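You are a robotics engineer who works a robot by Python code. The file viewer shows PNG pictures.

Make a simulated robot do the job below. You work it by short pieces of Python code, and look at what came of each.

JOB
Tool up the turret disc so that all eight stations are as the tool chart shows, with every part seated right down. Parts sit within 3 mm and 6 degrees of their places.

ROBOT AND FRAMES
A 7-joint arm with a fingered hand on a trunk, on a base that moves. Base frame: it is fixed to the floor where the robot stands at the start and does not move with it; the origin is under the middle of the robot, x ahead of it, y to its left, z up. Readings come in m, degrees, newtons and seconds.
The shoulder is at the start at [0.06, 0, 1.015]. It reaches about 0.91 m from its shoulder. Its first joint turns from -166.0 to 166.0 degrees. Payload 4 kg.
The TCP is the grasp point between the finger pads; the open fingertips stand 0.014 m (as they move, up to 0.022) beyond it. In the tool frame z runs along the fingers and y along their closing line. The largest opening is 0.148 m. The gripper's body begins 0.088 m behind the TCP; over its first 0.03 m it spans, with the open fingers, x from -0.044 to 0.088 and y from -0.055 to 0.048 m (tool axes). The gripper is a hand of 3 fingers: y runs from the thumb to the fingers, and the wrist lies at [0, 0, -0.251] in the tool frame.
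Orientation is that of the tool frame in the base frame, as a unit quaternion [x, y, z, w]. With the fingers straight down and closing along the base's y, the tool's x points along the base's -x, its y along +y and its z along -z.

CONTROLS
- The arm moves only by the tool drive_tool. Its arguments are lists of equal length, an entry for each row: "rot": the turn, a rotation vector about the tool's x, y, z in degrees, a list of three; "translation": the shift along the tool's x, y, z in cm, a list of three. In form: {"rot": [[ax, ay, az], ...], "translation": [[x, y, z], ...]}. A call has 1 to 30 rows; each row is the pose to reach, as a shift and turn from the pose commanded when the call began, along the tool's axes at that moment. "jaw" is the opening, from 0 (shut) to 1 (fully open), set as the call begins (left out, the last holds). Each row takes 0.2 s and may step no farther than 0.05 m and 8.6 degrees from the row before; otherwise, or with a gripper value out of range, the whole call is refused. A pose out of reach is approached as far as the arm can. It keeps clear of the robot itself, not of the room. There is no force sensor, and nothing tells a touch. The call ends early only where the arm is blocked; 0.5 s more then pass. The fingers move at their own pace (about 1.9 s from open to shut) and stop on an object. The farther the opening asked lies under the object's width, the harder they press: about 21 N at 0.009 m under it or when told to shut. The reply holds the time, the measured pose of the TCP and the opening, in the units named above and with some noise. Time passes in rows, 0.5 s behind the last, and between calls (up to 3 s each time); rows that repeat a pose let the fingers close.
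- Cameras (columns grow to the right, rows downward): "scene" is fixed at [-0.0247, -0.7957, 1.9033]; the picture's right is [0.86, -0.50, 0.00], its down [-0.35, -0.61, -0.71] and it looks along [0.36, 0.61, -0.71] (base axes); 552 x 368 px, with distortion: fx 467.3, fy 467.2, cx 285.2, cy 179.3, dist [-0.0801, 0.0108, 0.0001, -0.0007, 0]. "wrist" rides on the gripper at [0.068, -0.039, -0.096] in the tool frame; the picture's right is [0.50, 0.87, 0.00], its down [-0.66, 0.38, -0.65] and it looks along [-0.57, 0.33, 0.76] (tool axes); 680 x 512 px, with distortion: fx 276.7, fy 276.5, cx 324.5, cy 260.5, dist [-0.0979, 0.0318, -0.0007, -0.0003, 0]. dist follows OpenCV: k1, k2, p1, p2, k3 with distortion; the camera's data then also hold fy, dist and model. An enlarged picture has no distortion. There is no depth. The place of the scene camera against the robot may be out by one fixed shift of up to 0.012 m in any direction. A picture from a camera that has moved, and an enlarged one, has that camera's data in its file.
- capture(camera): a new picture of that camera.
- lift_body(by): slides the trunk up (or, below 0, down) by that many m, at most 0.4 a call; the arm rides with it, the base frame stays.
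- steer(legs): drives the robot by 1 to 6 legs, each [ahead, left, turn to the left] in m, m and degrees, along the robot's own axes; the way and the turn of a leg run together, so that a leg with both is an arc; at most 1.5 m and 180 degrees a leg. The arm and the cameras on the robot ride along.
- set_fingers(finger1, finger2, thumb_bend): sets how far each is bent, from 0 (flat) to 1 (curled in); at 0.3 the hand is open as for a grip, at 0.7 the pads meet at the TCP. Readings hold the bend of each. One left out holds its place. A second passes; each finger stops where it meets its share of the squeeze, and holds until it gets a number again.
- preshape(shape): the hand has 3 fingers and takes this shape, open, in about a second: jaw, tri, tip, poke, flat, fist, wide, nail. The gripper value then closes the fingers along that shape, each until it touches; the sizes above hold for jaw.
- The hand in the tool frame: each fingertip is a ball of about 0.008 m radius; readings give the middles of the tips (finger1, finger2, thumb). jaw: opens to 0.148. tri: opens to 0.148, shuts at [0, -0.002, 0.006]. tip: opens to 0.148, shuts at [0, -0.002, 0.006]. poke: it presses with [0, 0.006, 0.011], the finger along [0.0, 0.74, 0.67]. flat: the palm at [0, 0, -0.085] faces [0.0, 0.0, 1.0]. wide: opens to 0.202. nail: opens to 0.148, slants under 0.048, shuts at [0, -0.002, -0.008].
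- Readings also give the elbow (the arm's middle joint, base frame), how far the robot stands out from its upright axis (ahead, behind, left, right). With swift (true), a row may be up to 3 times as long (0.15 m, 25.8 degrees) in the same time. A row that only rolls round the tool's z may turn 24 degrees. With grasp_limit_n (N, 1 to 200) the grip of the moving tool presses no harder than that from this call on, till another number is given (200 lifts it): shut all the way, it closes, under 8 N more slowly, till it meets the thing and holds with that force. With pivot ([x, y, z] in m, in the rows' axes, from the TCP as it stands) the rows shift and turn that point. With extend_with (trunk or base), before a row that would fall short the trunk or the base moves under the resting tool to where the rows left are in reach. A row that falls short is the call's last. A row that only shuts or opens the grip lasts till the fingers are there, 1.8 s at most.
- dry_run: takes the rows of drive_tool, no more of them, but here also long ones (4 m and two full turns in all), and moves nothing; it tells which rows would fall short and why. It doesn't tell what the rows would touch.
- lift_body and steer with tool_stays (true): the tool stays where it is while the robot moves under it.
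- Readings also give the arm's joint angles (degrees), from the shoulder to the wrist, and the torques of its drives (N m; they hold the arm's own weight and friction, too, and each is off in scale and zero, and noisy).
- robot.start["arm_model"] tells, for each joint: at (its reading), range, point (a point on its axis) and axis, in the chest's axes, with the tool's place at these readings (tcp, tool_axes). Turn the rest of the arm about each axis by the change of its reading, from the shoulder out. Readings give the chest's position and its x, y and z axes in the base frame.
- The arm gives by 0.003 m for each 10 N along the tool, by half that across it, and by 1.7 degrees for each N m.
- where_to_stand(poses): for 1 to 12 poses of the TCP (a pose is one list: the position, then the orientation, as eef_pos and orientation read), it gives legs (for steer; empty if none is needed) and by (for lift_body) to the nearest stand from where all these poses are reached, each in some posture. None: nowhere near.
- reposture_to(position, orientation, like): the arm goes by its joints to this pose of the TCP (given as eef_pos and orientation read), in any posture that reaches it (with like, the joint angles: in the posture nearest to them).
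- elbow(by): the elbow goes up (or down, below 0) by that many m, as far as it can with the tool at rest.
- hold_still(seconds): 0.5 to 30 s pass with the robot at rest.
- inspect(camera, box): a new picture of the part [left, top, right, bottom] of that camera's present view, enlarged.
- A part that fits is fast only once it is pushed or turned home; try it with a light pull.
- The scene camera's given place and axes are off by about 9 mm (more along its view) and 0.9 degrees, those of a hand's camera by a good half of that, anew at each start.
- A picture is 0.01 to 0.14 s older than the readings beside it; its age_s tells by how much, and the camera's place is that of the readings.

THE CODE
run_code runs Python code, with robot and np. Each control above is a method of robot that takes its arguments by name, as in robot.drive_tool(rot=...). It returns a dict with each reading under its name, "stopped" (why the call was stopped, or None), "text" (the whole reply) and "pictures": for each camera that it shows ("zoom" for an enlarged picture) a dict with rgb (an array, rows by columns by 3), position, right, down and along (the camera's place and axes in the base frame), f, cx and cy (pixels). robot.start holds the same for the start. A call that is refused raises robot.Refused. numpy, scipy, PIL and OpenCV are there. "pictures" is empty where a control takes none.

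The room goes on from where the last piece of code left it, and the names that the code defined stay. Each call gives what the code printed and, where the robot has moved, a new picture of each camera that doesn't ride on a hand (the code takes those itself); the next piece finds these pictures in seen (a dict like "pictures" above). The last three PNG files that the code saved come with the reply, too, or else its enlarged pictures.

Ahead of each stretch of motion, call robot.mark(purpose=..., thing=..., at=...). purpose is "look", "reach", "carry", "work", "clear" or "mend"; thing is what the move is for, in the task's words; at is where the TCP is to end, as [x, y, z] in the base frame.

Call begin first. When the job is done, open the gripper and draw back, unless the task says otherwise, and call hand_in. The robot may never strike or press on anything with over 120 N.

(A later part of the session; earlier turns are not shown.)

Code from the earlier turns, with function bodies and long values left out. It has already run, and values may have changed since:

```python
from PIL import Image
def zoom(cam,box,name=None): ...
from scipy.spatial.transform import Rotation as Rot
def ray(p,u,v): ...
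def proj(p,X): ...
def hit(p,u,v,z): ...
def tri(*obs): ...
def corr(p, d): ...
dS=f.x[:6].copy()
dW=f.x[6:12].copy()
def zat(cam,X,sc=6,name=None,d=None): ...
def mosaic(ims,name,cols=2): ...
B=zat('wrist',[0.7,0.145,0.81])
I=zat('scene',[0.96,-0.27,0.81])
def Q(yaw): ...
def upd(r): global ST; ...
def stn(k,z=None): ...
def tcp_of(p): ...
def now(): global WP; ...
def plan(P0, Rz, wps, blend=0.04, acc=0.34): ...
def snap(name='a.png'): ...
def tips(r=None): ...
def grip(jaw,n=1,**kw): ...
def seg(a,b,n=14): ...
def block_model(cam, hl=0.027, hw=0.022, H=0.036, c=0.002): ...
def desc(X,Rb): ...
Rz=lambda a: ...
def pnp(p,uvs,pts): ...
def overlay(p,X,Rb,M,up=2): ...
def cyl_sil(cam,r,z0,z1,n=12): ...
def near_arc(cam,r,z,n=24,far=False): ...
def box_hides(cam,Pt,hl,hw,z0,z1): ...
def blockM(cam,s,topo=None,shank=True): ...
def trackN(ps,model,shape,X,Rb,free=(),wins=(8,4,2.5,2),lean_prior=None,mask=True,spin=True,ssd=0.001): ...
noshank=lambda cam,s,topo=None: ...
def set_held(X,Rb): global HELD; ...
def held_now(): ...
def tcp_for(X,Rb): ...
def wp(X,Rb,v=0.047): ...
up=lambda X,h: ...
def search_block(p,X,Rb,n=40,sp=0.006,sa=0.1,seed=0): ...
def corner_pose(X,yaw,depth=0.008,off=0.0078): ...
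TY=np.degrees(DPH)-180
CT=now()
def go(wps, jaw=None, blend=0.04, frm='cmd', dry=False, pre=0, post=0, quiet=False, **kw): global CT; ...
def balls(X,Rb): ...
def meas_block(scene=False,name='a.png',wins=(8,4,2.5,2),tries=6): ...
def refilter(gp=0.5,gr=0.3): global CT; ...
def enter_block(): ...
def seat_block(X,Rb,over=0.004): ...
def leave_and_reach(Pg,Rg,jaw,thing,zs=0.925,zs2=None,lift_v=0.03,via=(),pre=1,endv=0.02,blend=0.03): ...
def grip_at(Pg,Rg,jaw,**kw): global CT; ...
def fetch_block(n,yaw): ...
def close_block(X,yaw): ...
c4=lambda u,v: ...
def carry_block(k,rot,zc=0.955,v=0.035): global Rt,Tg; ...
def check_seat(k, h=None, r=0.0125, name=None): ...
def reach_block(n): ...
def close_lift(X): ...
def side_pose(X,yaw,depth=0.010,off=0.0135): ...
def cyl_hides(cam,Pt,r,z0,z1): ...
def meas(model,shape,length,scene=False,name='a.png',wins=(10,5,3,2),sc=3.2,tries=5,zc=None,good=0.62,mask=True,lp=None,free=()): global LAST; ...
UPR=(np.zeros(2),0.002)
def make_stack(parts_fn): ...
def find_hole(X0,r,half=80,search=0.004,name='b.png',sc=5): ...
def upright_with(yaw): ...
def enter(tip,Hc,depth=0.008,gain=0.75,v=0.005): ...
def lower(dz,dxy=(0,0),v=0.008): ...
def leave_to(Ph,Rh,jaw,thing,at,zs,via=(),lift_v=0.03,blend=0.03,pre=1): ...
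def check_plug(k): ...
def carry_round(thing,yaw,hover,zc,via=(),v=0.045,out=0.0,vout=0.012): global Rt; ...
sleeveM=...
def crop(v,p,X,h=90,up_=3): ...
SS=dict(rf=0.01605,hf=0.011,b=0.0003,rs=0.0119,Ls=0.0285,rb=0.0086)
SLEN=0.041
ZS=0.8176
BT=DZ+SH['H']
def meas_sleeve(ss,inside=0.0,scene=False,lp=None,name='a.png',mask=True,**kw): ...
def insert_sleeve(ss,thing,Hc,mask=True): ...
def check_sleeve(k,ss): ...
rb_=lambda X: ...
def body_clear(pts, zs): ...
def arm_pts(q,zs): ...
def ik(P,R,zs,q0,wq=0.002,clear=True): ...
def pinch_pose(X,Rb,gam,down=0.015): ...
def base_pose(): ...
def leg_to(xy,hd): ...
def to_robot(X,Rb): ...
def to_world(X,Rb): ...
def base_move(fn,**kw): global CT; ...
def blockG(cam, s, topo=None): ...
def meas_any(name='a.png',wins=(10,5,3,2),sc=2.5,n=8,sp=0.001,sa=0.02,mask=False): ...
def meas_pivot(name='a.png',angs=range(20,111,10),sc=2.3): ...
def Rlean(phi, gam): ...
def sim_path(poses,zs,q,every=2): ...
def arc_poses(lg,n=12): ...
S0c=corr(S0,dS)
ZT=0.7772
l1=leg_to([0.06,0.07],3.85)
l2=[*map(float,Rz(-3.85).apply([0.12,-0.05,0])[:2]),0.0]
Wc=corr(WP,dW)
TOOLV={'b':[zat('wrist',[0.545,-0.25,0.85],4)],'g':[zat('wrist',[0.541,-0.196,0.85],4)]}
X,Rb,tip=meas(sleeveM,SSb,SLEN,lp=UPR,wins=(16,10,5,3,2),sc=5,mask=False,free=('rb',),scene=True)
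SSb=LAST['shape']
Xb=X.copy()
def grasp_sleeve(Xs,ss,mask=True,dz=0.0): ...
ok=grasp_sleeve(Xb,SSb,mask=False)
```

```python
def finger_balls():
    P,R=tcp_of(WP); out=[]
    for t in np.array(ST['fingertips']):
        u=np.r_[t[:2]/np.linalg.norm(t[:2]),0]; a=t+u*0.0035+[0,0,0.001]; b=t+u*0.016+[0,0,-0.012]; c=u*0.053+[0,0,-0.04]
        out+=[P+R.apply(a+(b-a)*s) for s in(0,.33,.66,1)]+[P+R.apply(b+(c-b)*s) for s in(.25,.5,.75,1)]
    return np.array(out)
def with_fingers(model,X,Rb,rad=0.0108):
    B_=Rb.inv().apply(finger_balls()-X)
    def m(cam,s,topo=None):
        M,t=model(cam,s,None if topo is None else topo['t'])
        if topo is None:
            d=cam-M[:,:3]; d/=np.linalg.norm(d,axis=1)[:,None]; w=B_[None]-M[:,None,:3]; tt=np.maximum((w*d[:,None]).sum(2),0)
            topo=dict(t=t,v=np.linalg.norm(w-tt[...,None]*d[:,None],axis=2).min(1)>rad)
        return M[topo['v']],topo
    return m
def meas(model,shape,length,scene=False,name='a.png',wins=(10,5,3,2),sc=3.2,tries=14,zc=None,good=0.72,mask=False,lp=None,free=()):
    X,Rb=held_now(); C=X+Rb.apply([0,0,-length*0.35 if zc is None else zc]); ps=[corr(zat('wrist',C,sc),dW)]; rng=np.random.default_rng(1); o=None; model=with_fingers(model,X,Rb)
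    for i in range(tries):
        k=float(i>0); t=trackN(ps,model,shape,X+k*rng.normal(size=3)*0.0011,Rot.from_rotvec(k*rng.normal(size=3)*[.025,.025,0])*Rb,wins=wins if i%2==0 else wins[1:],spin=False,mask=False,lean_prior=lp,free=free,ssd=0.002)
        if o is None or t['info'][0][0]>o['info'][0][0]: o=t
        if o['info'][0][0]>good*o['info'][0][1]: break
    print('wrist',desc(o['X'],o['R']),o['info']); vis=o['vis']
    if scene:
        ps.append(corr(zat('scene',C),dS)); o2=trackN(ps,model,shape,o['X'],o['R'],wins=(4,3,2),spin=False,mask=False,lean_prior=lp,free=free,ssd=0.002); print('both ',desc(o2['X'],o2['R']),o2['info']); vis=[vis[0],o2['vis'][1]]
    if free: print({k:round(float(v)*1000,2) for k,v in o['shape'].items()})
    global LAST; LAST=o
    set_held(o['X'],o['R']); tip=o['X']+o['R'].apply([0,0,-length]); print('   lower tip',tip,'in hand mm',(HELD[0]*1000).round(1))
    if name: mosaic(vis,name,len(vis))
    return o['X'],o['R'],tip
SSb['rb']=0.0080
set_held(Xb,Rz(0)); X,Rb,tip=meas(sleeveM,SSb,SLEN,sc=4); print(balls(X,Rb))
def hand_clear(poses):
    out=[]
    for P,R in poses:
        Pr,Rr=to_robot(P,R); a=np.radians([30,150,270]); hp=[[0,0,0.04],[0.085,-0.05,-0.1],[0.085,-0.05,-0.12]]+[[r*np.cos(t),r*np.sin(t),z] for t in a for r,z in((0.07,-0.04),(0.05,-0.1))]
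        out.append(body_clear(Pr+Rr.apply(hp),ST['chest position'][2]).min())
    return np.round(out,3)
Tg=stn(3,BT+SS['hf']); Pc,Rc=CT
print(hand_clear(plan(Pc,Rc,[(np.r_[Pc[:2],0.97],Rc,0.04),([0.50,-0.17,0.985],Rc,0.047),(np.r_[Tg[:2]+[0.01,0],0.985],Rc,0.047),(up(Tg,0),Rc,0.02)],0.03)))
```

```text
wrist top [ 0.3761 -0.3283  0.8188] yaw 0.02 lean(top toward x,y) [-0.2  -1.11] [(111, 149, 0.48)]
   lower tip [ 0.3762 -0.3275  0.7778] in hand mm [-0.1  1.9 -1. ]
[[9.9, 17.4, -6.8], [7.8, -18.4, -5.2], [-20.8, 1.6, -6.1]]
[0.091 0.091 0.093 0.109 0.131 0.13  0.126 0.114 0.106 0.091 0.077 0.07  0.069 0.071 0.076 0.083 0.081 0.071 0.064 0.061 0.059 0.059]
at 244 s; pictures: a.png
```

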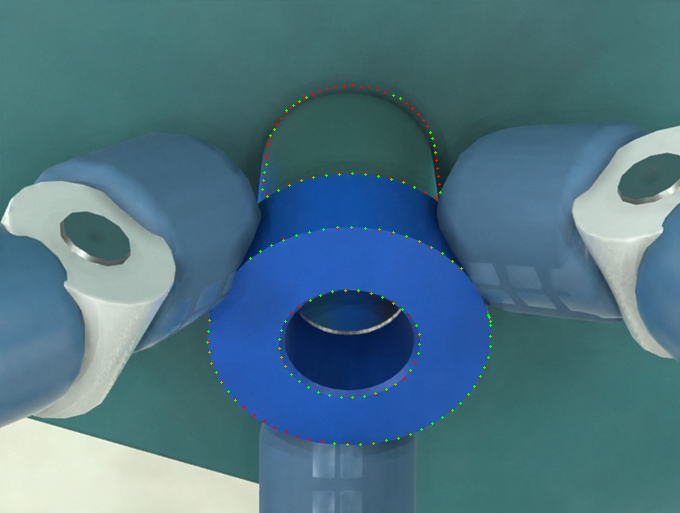

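```python
def place_sleeve(k,ss,thing,yaw,zc,via=()):
    global Tg
    Tg=stn(k,BT+SS['hf'])
    carry_round(thing,yaw,0.040,zc,via=via)
    X,Rb,tip=meas_sleeve(ss,scene=False); print(balls(X,Rb)); Hc=find_hole(stn(k,BT),0.0127); return X,Rb,tip,Hc
def insert_sleeve(ss,thing,Hc):
    X,Rb=held_now(); tip=X+Rb.apply([0,0,-SLEN]); h0=HELD[0].copy()
    enter(tip,Hc,depth=0.006,v=0.004)
    X,Rb,tip=meas_sleeve(ss,0.005,lp=(Rb.apply([0,0,1])[:2],0.02)); print(balls(X,Rb))
    if tip[2]<BT-0.003 and np.linalg.norm(HELD[0]-h0)<0.002:
        robot.mark(purpose='work',thing=thing,at=tcp_for(Tg,Rb)[0].tolist())
        low=tips()[:,2].min()-0.0105
        lower(min(X[2]-Tg[2],low-BT)); X,Rb,tip=meas_sleeve(ss,0.026,lp=UPR); print(balls(X,Rb),Tg); return True
    return False
set_held(X,Rot.from_rotvec(Rb.as_rotvec()*0.5))
X,Rb,tip,Hc=place_sleeve(3,SSb,'blue sleeve',-93,0.975,via=[([0.50,-0.17,0.985],Q(-93),0.047)])
```

```text
t 248.4 tcp [0.5086 0.1485 0.9293] vs goal mm [ 3.  -0.4  0.7] vs aim [ 3.  -0.4  0.7] yaw -93.05 tilt [ 0.09 -0.53] open 0.0269 
   q [-33.4, 13.0, -13.7, 138.5, 5.4, 29.1, 22.5] tq [0.14, -6.68, -0.07, -4.22, 0.02, 0.07, 0.05]
wrist top [0.5102 0.1482 0.9299] yaw 0.32 lean(top toward x,y) [-0.16  1.07] [(131, 150, 0.21)]
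   lower tip [0.5104 0.1474 0.8889] in hand mm [-0.3  1.7 -0.5]
[[9.4, 17.9, -5.4], [7.1, -17.7, -6.2], [-20.6, 2.0, -5.5]]
hole [0.508  0.1484 0.8786] vs nominal mm [ 0.5 -0.4  0. ] inl 0.83
at 248 s; pictures: scene, a.png, b.png
```

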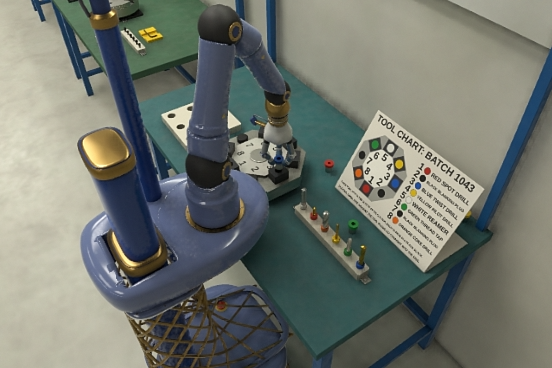

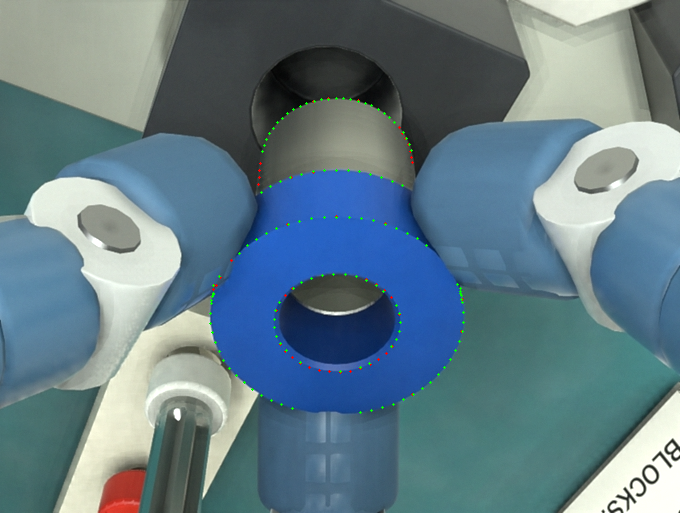

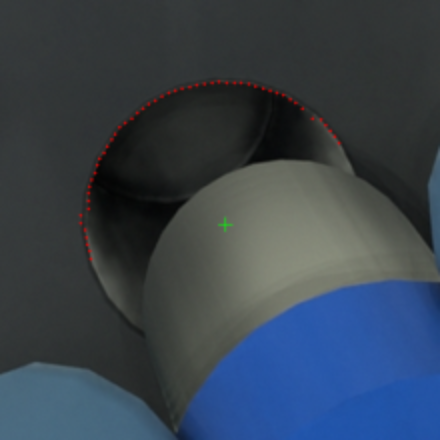

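```python
def enter(tip,Hc,depth=0.008,gain=0.8,v=0.005,fix=0.8):
    P,R=now(); z=(R*HELD[1]).apply([0,0,1]); dR=Rot.from_rotvec(np.cross(z,[0,0,1])*fix*(np.hypot(*z[:2])>0.008))
    P2=tip+dR.apply(P-tip); d=np.r_[(Hc-tip)[:2]*gain,0]; h=tip[2]-Hc[2]
    go([(P2+d-[0,0,max(h-0.003,0.001)],dR*R,v),(P2+d-[0,0,h+depth],dR*R,v)],blend=0.001,frm='meas')
print(insert_sleeve(SSb,'blue sleeve',Hc))
```

```text
t 249.9 tcp [0.5058 0.1498 0.9114] vs goal mm [-0.9  1.  -1.7] vs aim [ 0.5  0.9 -1.4] yaw -93.14 tilt [0.06 0.13] open 0.0269 
   q [-31.8, 15.5, -12.3, 139.6, 8.1, 25.4, 20.0] tq [0.06, -5.99, 0.38, -3.55, 0.13, 0.19, 0.01]
wrist top [0.5073 0.1497 0.9124] yaw 0.23 lean(top toward x,y) [-0.1   0.25] [(120, 142, 0.39)]
   lower tip [0.5074 0.1495 0.8714] in hand mm [ 0.   1.5 -1. ]
[[9.6, 17.6, -5.9], [7.6, -18.5, -5.8], [-20.4, 1.6, -6.0]]
t 250.9 tcp [0.5046 0.1489 0.8952] vs goal mm [-0.7  0.  -0.3] vs aim [-0.7  0.  -0.3] yaw -93.11 tilt [0.01 0.27] open 0.0268 
   q [-30.3, 18.7, -10.8, 140.0, 10.0, 21.8, 18.0] tq [0.0, -7.37, 0.06, -2.75, 0.06, 0.13, 0.03]
wrist top [0.5063 0.1488 0.8961] yaw 0.26 lean(top toward x,y) [-0.01 -0.01] [(97, 111, 0.2)]
   lower tip [0.5063 0.1488 0.8551] in hand mm [-0.1  1.7 -0.9]
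[[9.4, 17.7, -5.9], [7.5, -18.4, -5.6], [-20.6, 1.7, -5.9]] [0.5075 0.1488 0.8896]
True
at 251 s; pictures: scene, a.png
```

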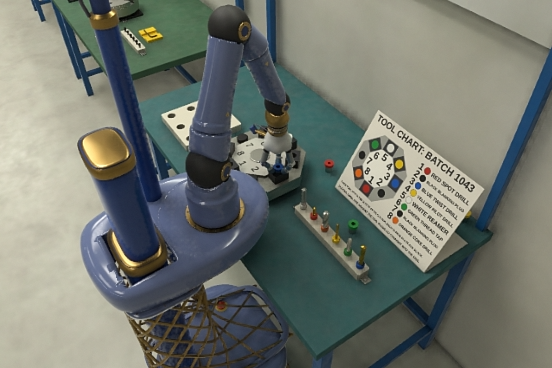

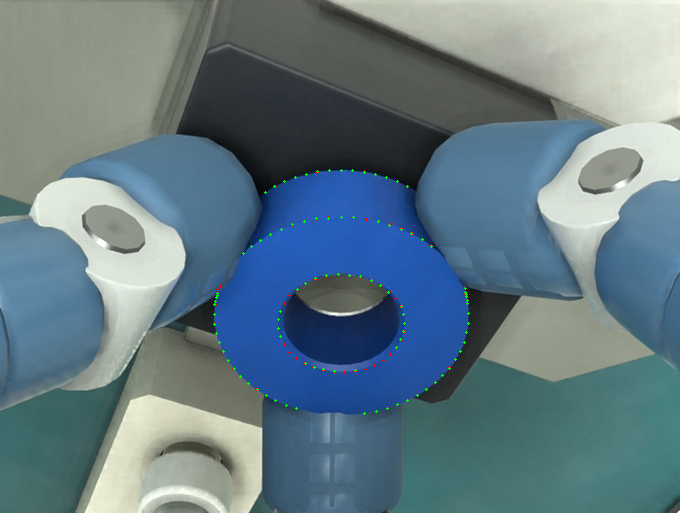

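```python
Xg=np.array([0.621,-0.1161,0.8185]); SSg=dict(SS,rb=0.007)
def leave_to(Ph,Rh,jaw,thing,at,zs,via=(),lift_v=0.03,blend=0.025,pre=1,z2=None,endv=0.02):
    P,R=CT; robot.mark(purpose='reach',thing=thing,at=list(map(float,at)))
    r=go([([P[0],P[1],zs],R,lift_v),*via,([Ph[0],Ph[1],z2 or zs],Rh,0.047),(up(Ph,0.03),Rh,0.035),(Ph,Rh,endv)],jaw=jaw,pre=pre,blend=blend); refilter(); return r
leave_to(up(Xg,0.001),Q(-146),0.34,'green sleeve',Xg,0.96)
Image.fromarray(check_sleeve(3,SSb)).save('c.png')
for n_,y_ in dict(w=0.022,r=-0.031,o=-0.086,y=-0.141,g=-0.196,b=-0.25).items(): TOOLV.setdefault(n_,[]).append(zat('wrist',[0.535,y_,0.84],3.5))
set_held(Xg,Rz(0)); X,Rb,tip=meas(sleeveM,SSg,SLEN,lp=UPR,sc=4,wins=(16,10,5,3,2),free=('rb',),name='b.png'); SSg=LAST['shape']; snap('a.png')
```

```text
t 255.6 tcp [ 0.6208 -0.1157  0.8179] vs goal mm [-0.2  0.4 -1.6] vs aim [-0.2  0.4 -1.6] yaw -146.05 tilt [-0.25  0.08] open 0.0506 
   q [8.7, 43.2, -18.8, 115.7, 30.0, 26.1, 10.1] tq [0.24, -10.99, -1.56, -3.21, 0.03, 0.01, 0.02]
sleeve 3 top above nominal mm 0.6 [(134, 158, 0.2)]
wrist top [ 0.6183 -0.1181  0.8183] yaw -0.00 lean(top toward x,y) [-0.06 -0.12] [(165, 198, 0.22)]
{'rf': 16.05, 'hf': 11.0, 'b': 0.3, 'rs': 11.9, 'Ls': 28.5, 'rb': 6.16}
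   lower tip [ 0.6183 -0.118   0.7773] in hand mm [-3.5  0.6 -0.4]
at 256 s; pictures: scene, c.png, b.png, a.png
```

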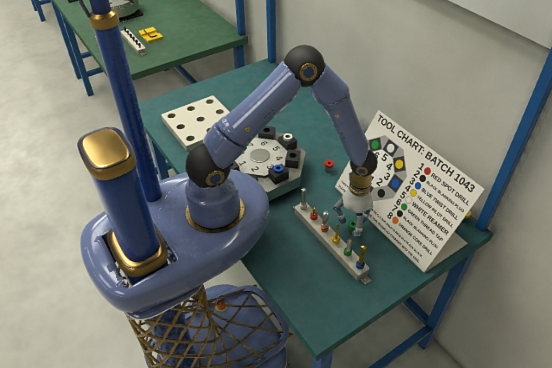

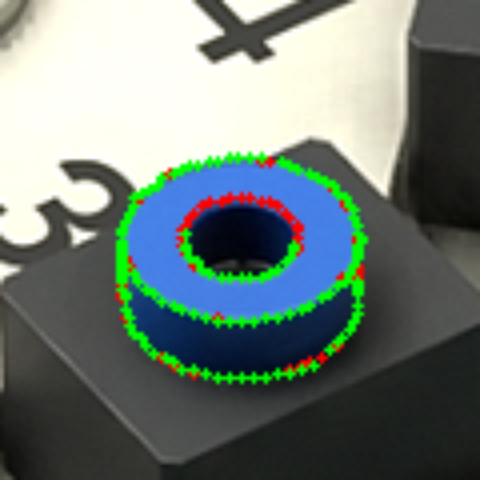

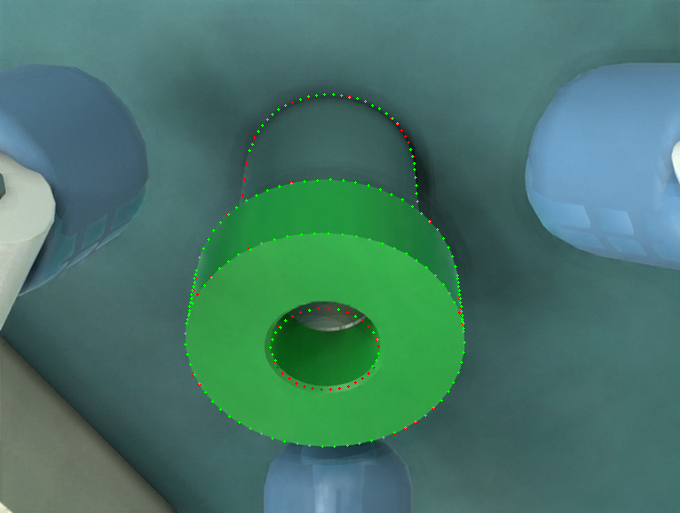

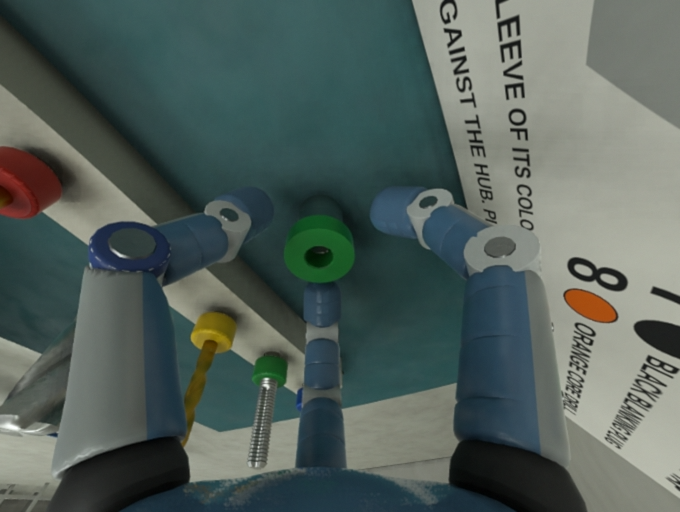

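```python
def close_sleeve(X,ss,dz=0.001):
    P,R=now(); e=np.r_[X[:2],X[2]+dz]-P; print('off',(e*1000).round(1))
    if np.linalg.norm(e)>0.006: return False
    if np.linalg.norm(e)>0.0015: grip_at(P+0.75*e,R,0.12)
    else: grip(0.12)
    set_held(X,Rz(0)); X,Rb,tip=meas(sleeveM,ss,SLEN,sc=4,lp=(np.zeros(2),0.01)); b=np.array(balls(X,Rb)); print(b.tolist())
    return b[:,2].max()<-3 and b[:,2].min()>-10 and LAST['info'][0][0]>80
SSg['rb']=0.0069
if close_sleeve(X,SSg):
    X,Rb,tip,Hc=place_sleeve(6,SSg,'green sleeve',-110,0.96)
    if Hc is not None and np.linalg.norm((Hc-tip)[:2])<0.005 and LAST['info'][0][0]>100: print(insert_sleeve(SSg,'green sleeve',Hc))
```

```text
off [-2.5 -2.4  1.4]
grip t 256.4 open 0.0278 bend [0.63, 0.63, 0.62] tips [[0.0185, 0.0111, 0.0059], [-0.0181, 0.0102, 0.0053], [0.0003, -0.0205, 0.0056]] tcp [ 0.62   -0.1183  0.8196] None
wrist top [ 0.6198 -0.1195  0.8184] yaw -0.00 lean(top toward x,y) [0.19 0.67] [(125, 150, 0.38)]
   lower tip [ 0.6197 -0.1199  0.7774] in hand mm [-0.8  0.9  1.2]
[[21.7, 2.4, -4.6], [-9.1, -17.3, -4.3], [-11.0, 18.4, -4.2]]
t 260.4 tcp [0.575  0.3506 0.9314] vs goal mm [ 0.2 -0.7  0.6] vs aim [ 0.2 -0.7  0.6] yaw -110.1 tilt [-0.63  0.69] open 0.0297 
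   q [-49.9, 33.7, -13.8, 102.3, 12.0, 45.4, 54.0] tq [-0.74, -11.14, -0.89, -5.6, 0.07, 0.01, 0.07]
wrist top [0.5757 0.3491 0.9318] yaw 35.92 lean(top toward x,y) [ 0.41 -0.12] [(127, 144, 0.25)]
   lower tip [0.5754 0.3492 0.8908] in hand mm [-1.2  1.1 -0.4]
[[20.9, 3.2, -6.2], [-10.0, -18.3, -5.6], [-10.2, 18.3, -4.7]]
hole [0.5755 0.3505 0.8786] vs nominal mm [0.1 0.3 0. ] inl 0.74
t 261.8 tcp [0.5753 0.3532 0.9127] vs goal mm [ 0.1  1.6 -0.6] vs aim [ 0.1  1.3 -0.3] yaw -110.06 tilt [-0.59  0.65] open 0.0297 
   q [-49.4, 36.0, -13.2, 102.4, 12.7, 43.1, 53.6] tq [-0.79, -11.79, -1.08, -6.11, 0.06, -0.19, 0.07]
wrist top [0.5759 0.3524 0.9138] yaw 35.96 lean(top toward x,y) [ 0.92 -0.64] [(114, 151, 0.55)]
   lower tip [0.5753 0.3529 0.8728] in hand mm [-0.5  0.9 -1.1]
[[21.0, 2.5, -5.7], [-9.6, -17.6, -5.3], [-10.6, 17.7, -5.7]]
t 262.7 tcp [0.5757 0.3529 0.8942] vs goal mm [0.6 1.  0.1] vs aim [0.6 1.  0.1] yaw -110.02 tilt [-0.52  0.6 ] open 0.0297 
   q [-48.9, 38.0, -12.5, 102.8, 13.3, 40.6, 53.1] tq [-0.29, -12.1, -1.05, -5.5, 0.1, -0.22, 0.05]
wrist top [0.5764 0.3518 0.8948] yaw 36.00 lean(top toward x,y) [ 0.03 -0.03] [(105, 117, 0.22)]
   lower tip [0.5764 0.3518 0.8538] in hand mm [-0.8  1.  -0.6]
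[[21.2, 2.9, -5.3], [-9.4, -17.2, -5.1], [-10.5, 18.1, -4.9]] [0.5754 0.3502 0.8896]
True
at 263 s; pictures: scene, b.png, a.png
```

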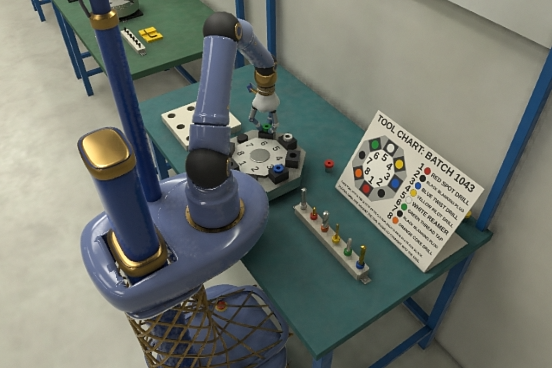

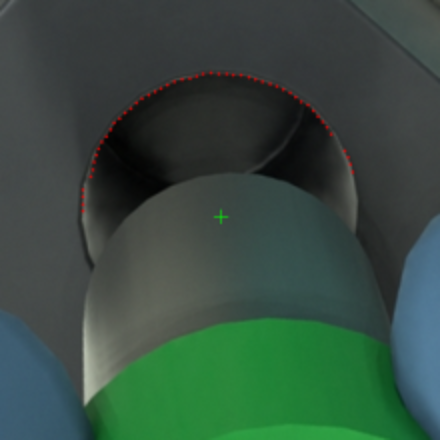

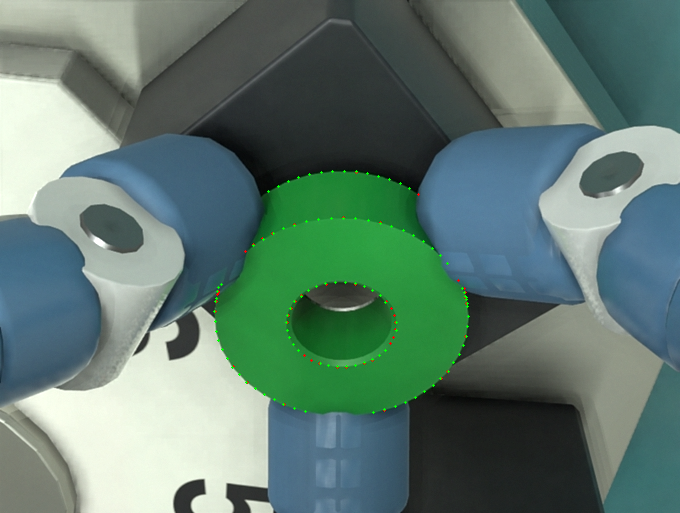

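```python
snap('a.png'); W8=corr(WP,dW)
sC=corr(zoom('scene',[340,85,432,146],'b.png'),dS)
print(proj(W8,[[0.835,0.078,1.05],[0.6835,0.0677,ZT],[0.861,0.121,0.8176]]))
```

```text
[[614.3394 745.4417]
 [361.0572 361.8567]
 [498.1837 378.5432]]
at 263 s; pictures: a.png, b.png
```

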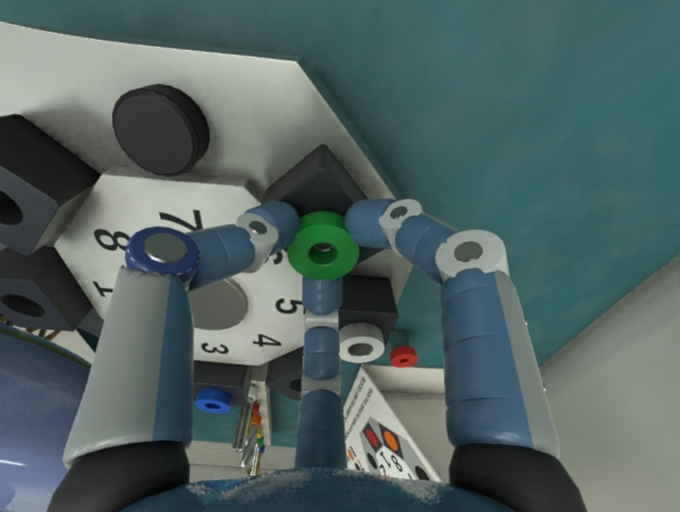

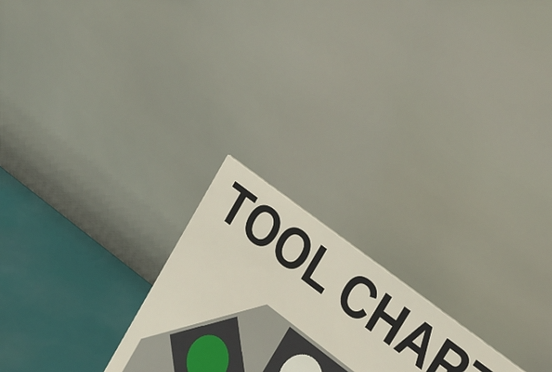

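```python
def on_plane(p,uv,X0,n):
    o_,d_=ray(p,*uv); return o_+d_*((np.array(X0)-o_)@n)/(d_@n)
Bc=corr(B,dW); cBL=hit(Bc,828-680,66,ZT+0.002); cBB=hit(Bc,763-680,406,ZT+0.002); print('chart foot',cBL,cBB,hit(W8,361,365,ZT+0.002))
Ic=corr(I,dS); sD=corr(zoom('scene',[385,230,477,291],'a.png'),dS)
ty=Rz(TY).apply([0,1,0]); tx=Rz(TY).apply([1,0,0])
cTL=on_plane(sC,(229,154),cBL,ty); print('top left',cTL,'wrist edge pt',on_plane(W8,(440,480),cBL,ty))
o_,d_=ray(Ic,353,34); cTR=o_+d_*(cTL[2]-o_[2])/d_[2]; print('top right',cTR,(cTR-cTL)@tx,(cTR-cTL)@ty)
cBR=cBL+ty*((cTR-cTL)@ty); print(cBR,proj(S0c,cBR))
```

```text
chart foot [0.6848 0.0675 0.7792] [0.8758 0.0787 0.7792] [0.6848 0.0622 0.7792]
top left [0.8331 0.0775 1.0444] wrist edge pt [0.7638 0.0728 0.9245]
top right [ 0.8578 -0.3425  1.0444] -0.003620397077595607 -0.42069897946012325
[ 0.7131 -0.3523  0.7792] [[425.2035 272.63  ]]
at 263 s; pictures: a.png
```

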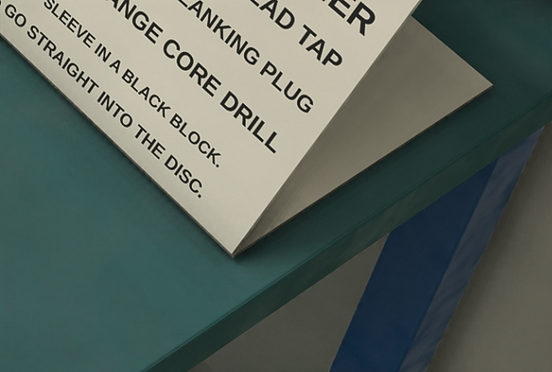

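```python
def Rtilt(yaw,az,deg): return Rot.from_rotvec(np.radians(deg)*np.cross([0,0,1],Rz(az).apply([1,0,0])))*Q(yaw)
def hand_spheres(rt=0.033):
    S=[]
    for a in np.radians([30,150,270]):
        u=np.array([np.cos(a),np.sin(a),0]); pts=[u*(rt+0.003)+[0,0,0.007],u*(rt+0.014)+[0,0,-0.008],u*(0.053+0.4*(rt-0.024))+[0,0,-0.04],u*0.039+[0,0,-0.082]]
        for p,q in zip(pts[:-1],pts[1:]): S+=[[*(p+(q-p)*s),0.0115] for s in(0,.33,.66,1)]
        S+=[[*(u*0.022+[0,0,z]),0.027] for z in(-0.098,-0.115)]
    S+=[[0,0,-0.105,0.04],[0,0,-0.125,0.038],[0,0,-0.15,0.034],[0,0,-0.175,0.034],[0,0,-0.2,0.037],[0,0,-0.225,0.038],[0,0,-0.251,0.043],[0.074,-0.043,-0.104,0.018],[0.055,-0.032,-0.11,0.012]]
    return np.array(S)
def d_chart(pts):
    e=cTL-cBL; L=np.linalg.norm(e); e=e/L; w=pts-cBL; a=np.clip(w@e,0,L); b=np.clip(w@ty,-0.421,0); return np.linalg.norm(w-a[:,None]*e-b[:,None]*ty,axis=1)
POST=np.array([0.989,-0.3145,0]); PH=0.0145
def d_post(pts):
    w=pts-POST; return np.hypot(np.maximum(abs(w@tx)-PH,0),np.maximum(abs(w@ty)-PH,0))
def d_wall(pts): return (np.array([1.047,-0.7825,0])-pts)@tx
def clear_path(poses,q=None,zs=None,base=None,rt=0.033,every=1):
    S=hand_spheres(rt); q=np.array(ST['joint angles'],float) if q is None else q; c,h,z_=base_pose(); zs=zs or z_
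    if base is not None: c,h=np.array(base[:2]),base[2]
    for i,(P,R) in enumerate(poses):
        q,e=ik(Rz(-h).apply(P-[*c,0]),Rz(-h)*R,zs,q,wq=0.01,clear=False); ap=Rz(h).apply(arm_pts(q,zs)[0][:24])+[*c,0]; hp=P+R.apply(S[:,:3])
        if i%every==0 or i==len(poses)-1: print(P.round(3),q.round(0),'e %.3f'%e,'hand: chart %.3f post %.3f wall %.3f'%((d_chart(hp)-S[:,3]).min(),(d_post(hp)-S[:,3]).min(),(d_wall(hp)-S[:,3]).min()),'arm: chart %.3f post %.3f'%(d_chart(ap).min()-0.043,d_post(ap).min()-0.043))
    return q
Xo=np.array([0.861,0.1213,0.8183]); Ro=Rtilt(-110,94,7); Pc,Rc=CT
W_=[(np.r_[Pc[:2],0.945],Rc,0.03),([0.80,0.215,0.915],Ro,0.047),(up(Xo,0.036),Ro,0.025)]
clear_path(plan(Pc,Rc,W_,0.025)+[(Xo,Ro)],every=2); go(W_,dry=True,blend=0.025)
```

```text
[0.575 0.352 0.901] [-49.  37. -13. 103.  13.  41.  53.] e 0.000 hand: chart 0.268 post 0.701 wall 0.337 arm: chart 0.345 post 0.716
[0.591 0.342 0.942] [-48.  34. -14. 100.  11.  48.  53.] e 0.000 hand: chart 0.263 post 0.684 wall 0.322 arm: chart 0.344 post 0.702
[0.665 0.297 0.933] [-40.  40. -16.  91.  10.  52.  46.] e 0.000 hand: chart 0.189 post 0.610 wall 0.252 arm: chart 0.274 post 0.640
[0.741 0.251 0.923] [-32.  49. -17.  77.   9.  58.  40.] e 0.000 hand: chart 0.118 post 0.536 wall 0.179 arm: chart 0.209 post 0.577
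[0.8   0.212 0.912] [-25.  57. -17.  63.   9.  64.  36.] e 0.000 hand: chart 0.078 post 0.479 wall 0.123 arm: chart 0.161 post 0.527
[0.825 0.177 0.891] [-21.  61. -17.  58.   9.  64.  33.] e 0.000 hand: chart 0.063 post 0.438 wall 0.100 arm: chart 0.118 post 0.488
[0.847 0.142 0.868] [-16.  66. -16.  52.   9.  64.  30.] e 0.000 hand: chart 0.046 post 0.398 wall 0.080 arm: chart 0.077 post 0.448
[0.861 0.121 0.854] [-13.  70. -16.  47.   9.  65.  28.] e 0.000 hand: chart 0.036 post 0.374 wall 0.068 arm: chart 0.055 post 0.424
[0.861 0.121 0.818] [-13.  74. -16.  45.   9.  63.  28.] e 0.000 hand: chart 0.038 post 0.374 wall 0.068 arm: chart 0.036 post 0.424
15 rows: every row is in reach
fingertips at the last pose, as now bent (base frame): [[0.877, 0.134, 0.848], [0.864, 0.1, 0.852], [0.842, 0.127, 0.848]]
at 263 s; pictures: scene
```

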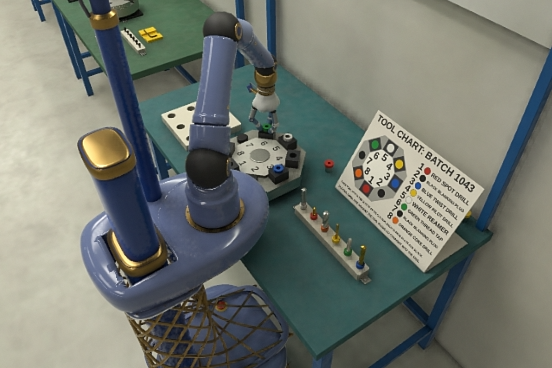

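```python
Ro=Rtilt(-110,94,6)
W_=[(np.r_[Pc[:2],0.945],Rc,0.03),([0.80,0.215,0.915],Ro,0.047),(up(Xo,0.036),Ro,0.025)]
robot.mark(purpose='reach',thing='orange sleeve',at=Xo.tolist())
go(W_,blend=0.025,jaw=0.34,pre=1); refilter()
Image.fromarray(check_sleeve(6,SSg)).save('c.png')
SSo=dict(SS,rb=0.010)
set_held(Xo,Rz(0)); X,Rb,tip=meas(sleeveM,SSo,SLEN,lp=UPR,sc=4,wins=(20,10,5,3,2),free=('rb',),name='b.png'); snap('a.png'); W9=corr(WP,dW)
print(proj(W9,[[0.9557,-0.2672,0.81],[0.975,-0.30,0.80]]))
```

```text
t 267.1 tcp [0.8601 0.12   0.855 ] vs goal mm [-0.9 -1.3  0.7] vs aim [-0.9 -1.3  0.7] yaw -110.25 tilt [ 0.34 -5.98] open 0.0506 
   q [-12.7, 69.2, -15.1, 47.7, 9.1, 64.9, 27.5] tq [-0.66, -15.93, -1.8, -6.01, -0.09, 0.05, 0.02]
sleeve 6 top above nominal mm -0.7 [(73, 158, 0.51)]
wrist top [0.8629 0.1217 0.8193] yaw 0.00 lean(top toward x,y) [-0.02 -0.06] [(156, 194, 0.2)]
{'rf': 16.05, 'hf': 11.0, 'b': 0.3, 'rs': 11.9, 'Ls': 28.5, 'rb': 9.06}
   lower tip [0.8629 0.1217 0.7783] in hand mm [ 5.9  0.6 35.4]
[[339.6584 404.2651]
 [346.1508 404.1671]]
at 267 s; pictures: scene, c.png, b.png, a.png
```

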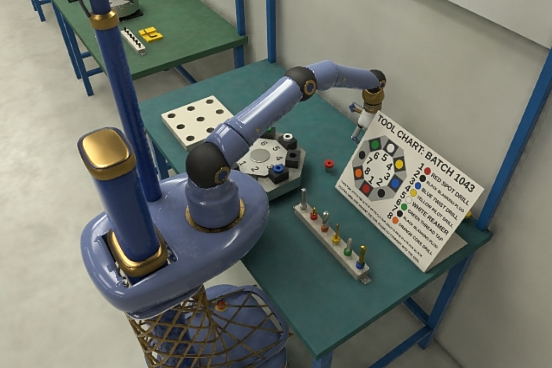

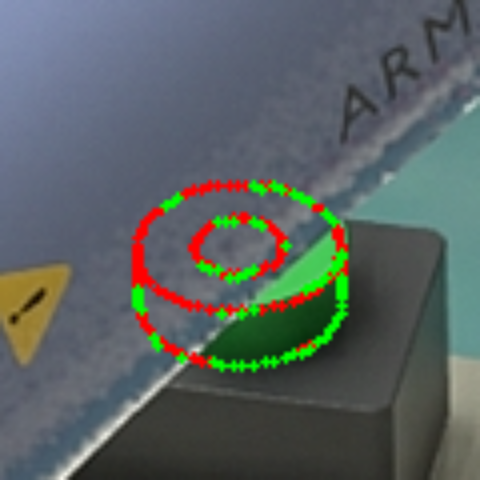

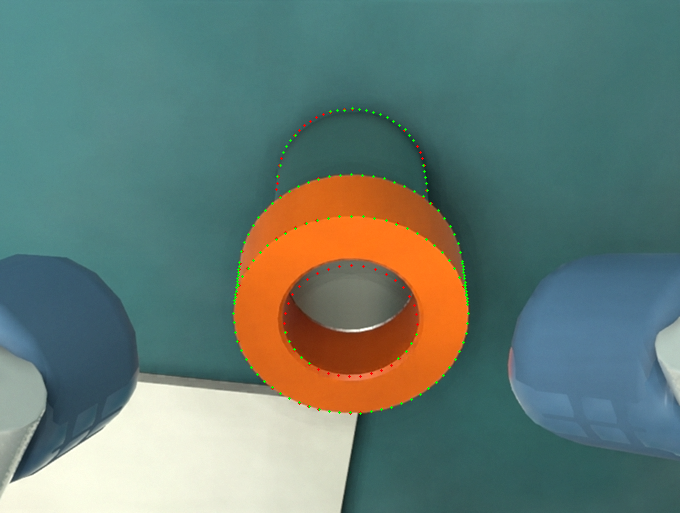

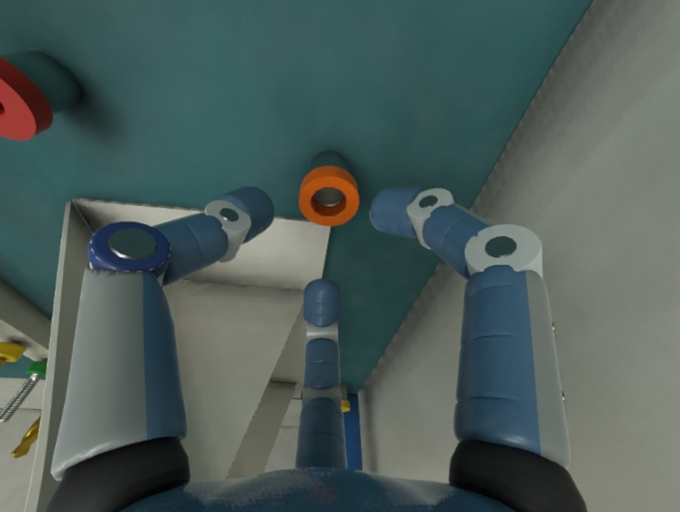

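```python
Xo=X.copy(); SSo['rb']=0.0098
pY1=corr(zoom('wrist',[150,260,410,480],'a.png'),dW); pY2=corr(zoom('wrist',[290,360,403,445],'b.png'),dW)
P,R=now()
go([(np.r_[P[:2]+0.8*(Xo-P)[:2],0.8185+0.0003],R,0.012)],frm='meas')
pY3=corr(zoom('wrist',[290,340,403,425],'c.png'),dW)
set_held(Xo,Rz(0)); X,Rb,tip=meas(sleeveM,SSo,SLEN,lp=UPR,sc=4,name=None); print(balls(X,Rb))
```

```text
t 268.4 tcp [0.8623 0.1222 0.8184] vs goal mm [-0.   0.9 -0.4] vs aim [-0.5  0.2 -0. ] yaw -110.34 tilt [ 0.42 -6.02] open 0.0506 
   q [-12.5, 73.8, -14.8, 44.9, 9.2, 63.1, 28.2] tq [-0.63, -16.04, -1.37, -5.89, -0.05, 0.02, 0.02]
wrist top [0.8629 0.1215 0.8193] yaw -0.00 lean(top toward x,y) [-0.03 -0.03] [(169, 200, 0.38)]
   lower tip [0.8629 0.1215 0.7783] in hand mm [-0.6  0.8 -0.8]
[[24.4, 21.2, -8.7], [5.5, -33.1, -4.3], [-31.7, 12.3, -8.6]]
at 268 s; pictures: scene, a.png, b.png, c.png
```

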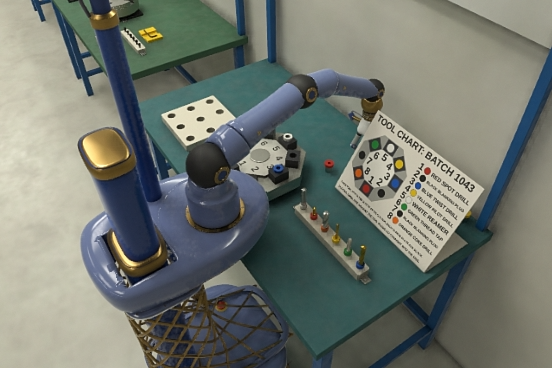

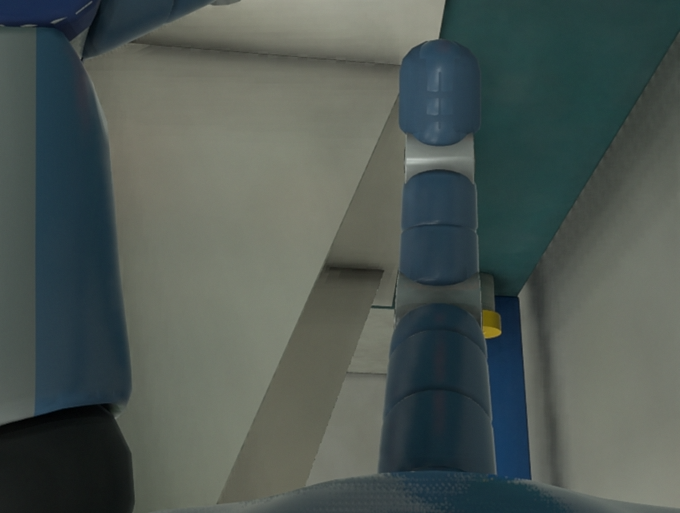

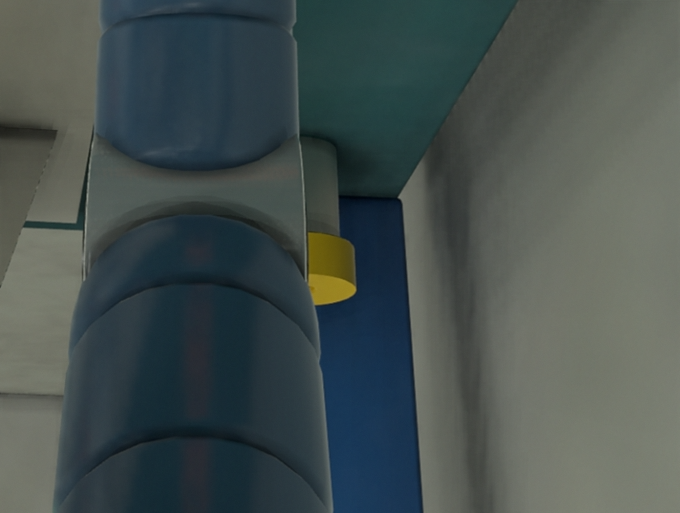

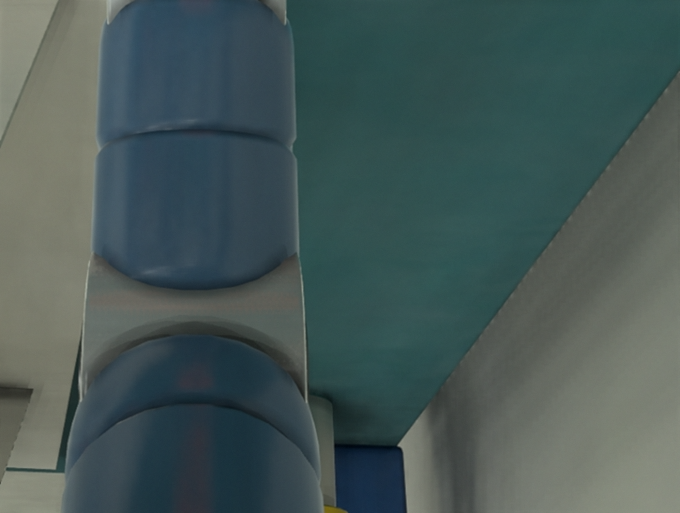

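```python
P,R=now(); grip_at(P+[0.0003,-0.0003,0.0007],R,0.12)
set_held(X,Rz(0)); X,Rb,tip=meas(sleeveM,SSo,SLEN,sc=4,lp=(np.zeros(2),0.03)); print(balls(X,Rb))
Tg=stn(8,BT+SS['hf']); Rt=upright_with(-110); Pt,Rh=tcp_for(up(Tg,0.040),Rt); Pc,Rc=CT
W_=[(up(Pc,0.025),Rc,0.02),([0.80,0.215,0.915],Rc,0.035),([0.66,0.29,0.965],Rh,0.047),(np.r_[Pt[:2],0.965],Rh,0.047),(Pt,Rh,0.018)]
ps_=plan(Pc,Rc,W_,0.025); clear_path(ps_[:8],rt=0.02); print(hand_clear(ps_[-8:]))
print('gusset feet',hit(pY1,400,66,ZT+0.003),hit(pY1,383,270,ZT+0.003),hit(pY1,327,266,ZT+0.003),'post foot',hit(pY2,402,199,ZT),'yellow',tri((pY2,312,288),(Ic,246,174)))
```

```text
grip t 269.5 open 0.0311 bend [0.64, 0.64, 0.62] tips [[0.0189, 0.011, 0.004], [-0.0172, 0.0107, 0.005], [-0.0005, -0.0204, 0.0059]] tcp [0.8633 0.122  0.82  ] None
wrist top [0.8637 0.1209 0.8207] yaw 0.06 lean(top toward x,y) [-1.1   2.98] [(119, 157, 0.41)]
   lower tip [0.8645 0.1187 0.7798] in hand mm [-1.   0.8 -0.6]
[[16.3, 14.9, -5.6], [3.7, -18.9, -4.6], [-19.8, 7.4, -6.7]]
[0.863 0.122 0.827] [-12.  73. -15.  45.   9.  64.  28.] e 0.000 hand: chart 0.036 post 0.379 wall 0.070 arm: chart 0.036 post 0.420
[0.86  0.126 0.844] [-13.  70. -15.  47.   9.  64.  28.] e 0.000 hand: chart 0.037 post 0.384 wall 0.072 arm: chart 0.050 post 0.425
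[0.848 0.144 0.861] [-16.  67. -15.  52.   9.  64.  30.] e 0.000 hand: chart 0.049 post 0.404 wall 0.083 arm: chart 0.072 post 0.445
[0.832 0.168 0.88 ] [-19.  63. -15.  57.   9.  63.  32.] e 0.000 hand: chart 0.059 post 0.432 wall 0.098 arm: chart 0.101 post 0.473
[0.815 0.192 0.898] [-22.  59. -16.  60.   8.  63.  34.] e 0.000 hand: chart 0.071 post 0.460 wall 0.113 arm: chart 0.133 post 0.501
[0.796 0.215 0.915] [-25.  56. -16.  64.   8.  63.  36.] e 0.000 hand: chart 0.084 post 0.488 wall 0.130 arm: chart 0.163 post 0.527
[0.761 0.236 0.929] [-29.  50. -16.  73.   8.  61.  39.] e 0.000 hand: chart 0.105 post 0.519 wall 0.163 arm: chart 0.194 post 0.556
[0.723 0.256 0.943] [-33.  44. -16.  81.   8.  58.  41.] e 0.000 hand: chart 0.136 post 0.553 wall 0.200 arm: chart 0.228 post 0.586
[0.242 0.218 0.186 0.158 0.141 0.13  0.127 0.126]
gusset feet [ 0.8632 -0.009   0.7802] [ 0.8819 -0.2651  0.7802] [ 0.8398 -0.2658  0.7802] post foot [ 1.0017 -0.3123  0.7772] yellow (array([ 0.9584, -0.2663,  0.8167]), [np.float64(1.4), np.float64(1.4)])
at 270 s; pictures: scene, a.png
```

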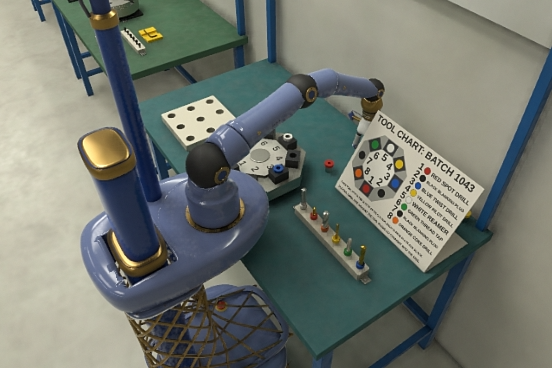

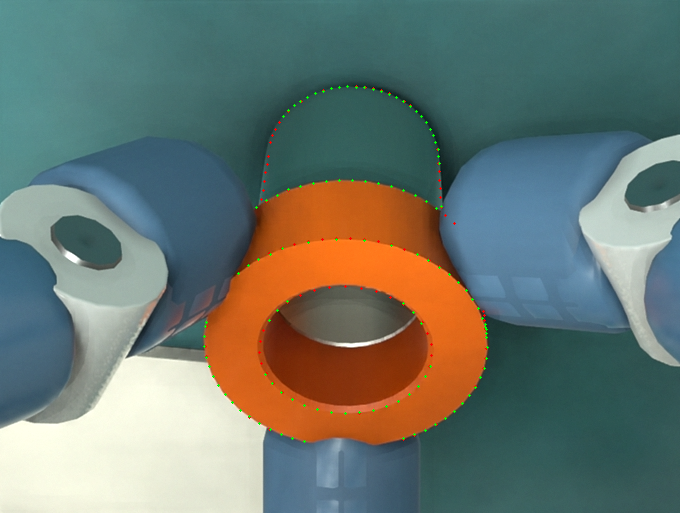

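```python
robot.mark(purpose='carry',thing='orange sleeve',at=tcp_for(Tg,Rt)[0].tolist())
go(W_,blend=0.025); refilter()
X,Rb,tip=meas_sleeve(SSo); print(balls(X,Rb)); Hc=find_hole(stn(8,BT),0.0127)
```

```text
t 273.6 tcp [0.4133 0.3394 0.9286] vs goal mm [ 0.6 -1.  -0.4] vs aim [ 0.6 -1.  -0.4] yaw -109.95 tilt [-0.52 -3.39] open 0.0311 
   q [-67.5, 22.3, -11.7, 123.3, 5.2, 38.2, 76.4] tq [0.08, -8.87, -0.41, -4.24, 0.02, 0.03, 0.02]
wrist top [0.4137 0.339  0.9294] yaw 0.18 lean(top toward x,y) [-0.04  1.16] [(123, 157, 0.4)]
   lower tip [0.4137 0.3382 0.8884] in hand mm [-0.3  0.6 -0.8]
[[15.4, 13.4, -5.8], [2.9, -19.2, -4.0], [-19.8, 6.7, -6.8]]
hole [0.412  0.3383 0.8786] vs nominal mm [-1.1 -1.   0. ] inl 0.87
at 274 s; pictures: scene, a.png, b.png
```

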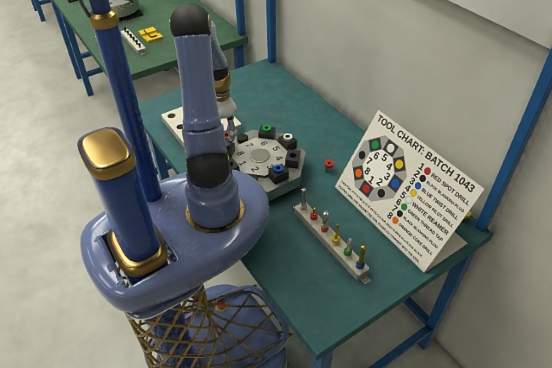

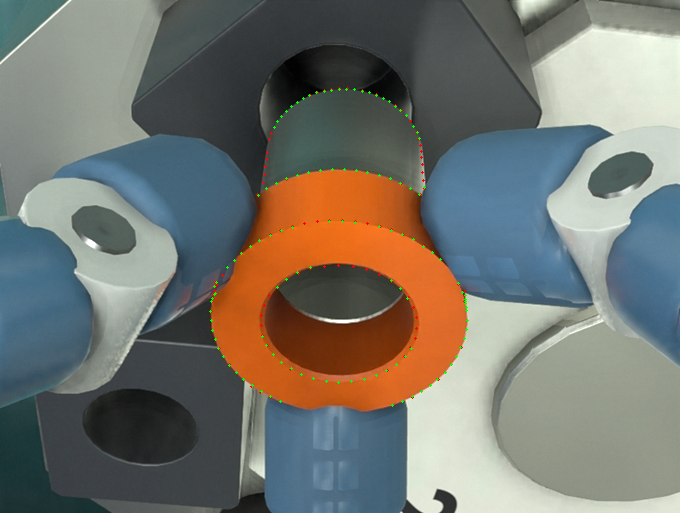

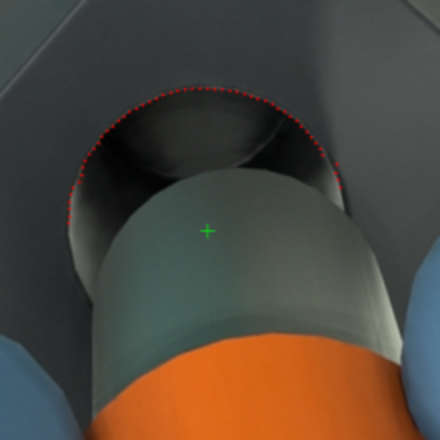

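```python
def enter(tip,Hc,depth=0.008,v=0.005,fix=0.8,dead=0.0006,gain=None):
    P,R=now(); z=(R*HELD[1]).apply([0,0,1]); dR=Rot.from_rotvec(np.cross(z,[0,0,1])*fix*(np.hypot(*z[:2])>0.008))
    e=(Hc-tip)[:2]; P2=tip+dR.apply(P-tip); d=np.r_[e*max(0.3,1-dead/max(np.linalg.norm(e),1e-6)),0]; h=tip[2]-Hc[2]
    go([(P2+d-[0,0,max(h-0.003,0.001)],dR*R,v),(P2+d-[0,0,h+depth],dR*R,v)],blend=0.001,frm='meas')
print(insert_sleeve(SSo,'orange sleeve',Hc))
Xr=np.array([0.7096,0.1474,0.8185]); print(hand_clear([(stn(1,z),Q(y)) for z in (0.895,0.93) for y in (-170,-140,-110)]))
```

```text
t 274.9 tcp [0.4133 0.3406 0.9129] vs goal mm [1.1 1.7 0. ] vs aim [ 1.4  1.2 -0.1] yaw -109.89 tilt [-0.5 -2.3] open 0.031 
   q [-66.6, 23.9, -10.8, 124.6, 6.5, 34.3, 75.3] tq [-0.59, -9.11, -0.44, -4.67, 0.02, -0.18, 0.08]
wrist top [0.4136 0.3407 0.9144] yaw 0.22 lean(top toward x,y) [ 0.39 -0.01] [(124, 151, 0.42)]
   lower tip [0.4133 0.3407 0.8734] in hand mm [ 0.2  0.3 -1.5]
[[15.5, 12.8, -6.4], [3.1, -19.7, -4.6], [-19.7, 6.2, -7.6]]
t 276.0 tcp [0.4131 0.341  0.895 ] vs goal mm [ 1.2  1.7 -0.2] vs aim [ 1.2  1.7 -0.2] yaw -109.91 tilt [-0.42 -2.28] open 0.0313 
   q [-66.1, 26.4, -10.1, 125.0, 7.3, 31.4, 74.7] tq [0.08, -8.83, -0.31, -4.54, 0.08, -0.09, 0.05]
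wrist top [0.4138 0.3405 0.8961] yaw 0.20 lean(top toward x,y) [ 0.07 -0.05] [(92, 112, 0.39)]
   lower tip [0.4138 0.3406 0.8551] in hand mm [-0.2  0.9 -1. ]
[[15.1, 13.4, -6.0], [2.6, -19.8, -4.5], [-20.0, 7.3, -5.2]] [0.4131 0.3392 0.8896]
True
[0.018 0.019 0.043 0.019 0.019 0.043]
at 276 s; pictures: scene, a.png
```

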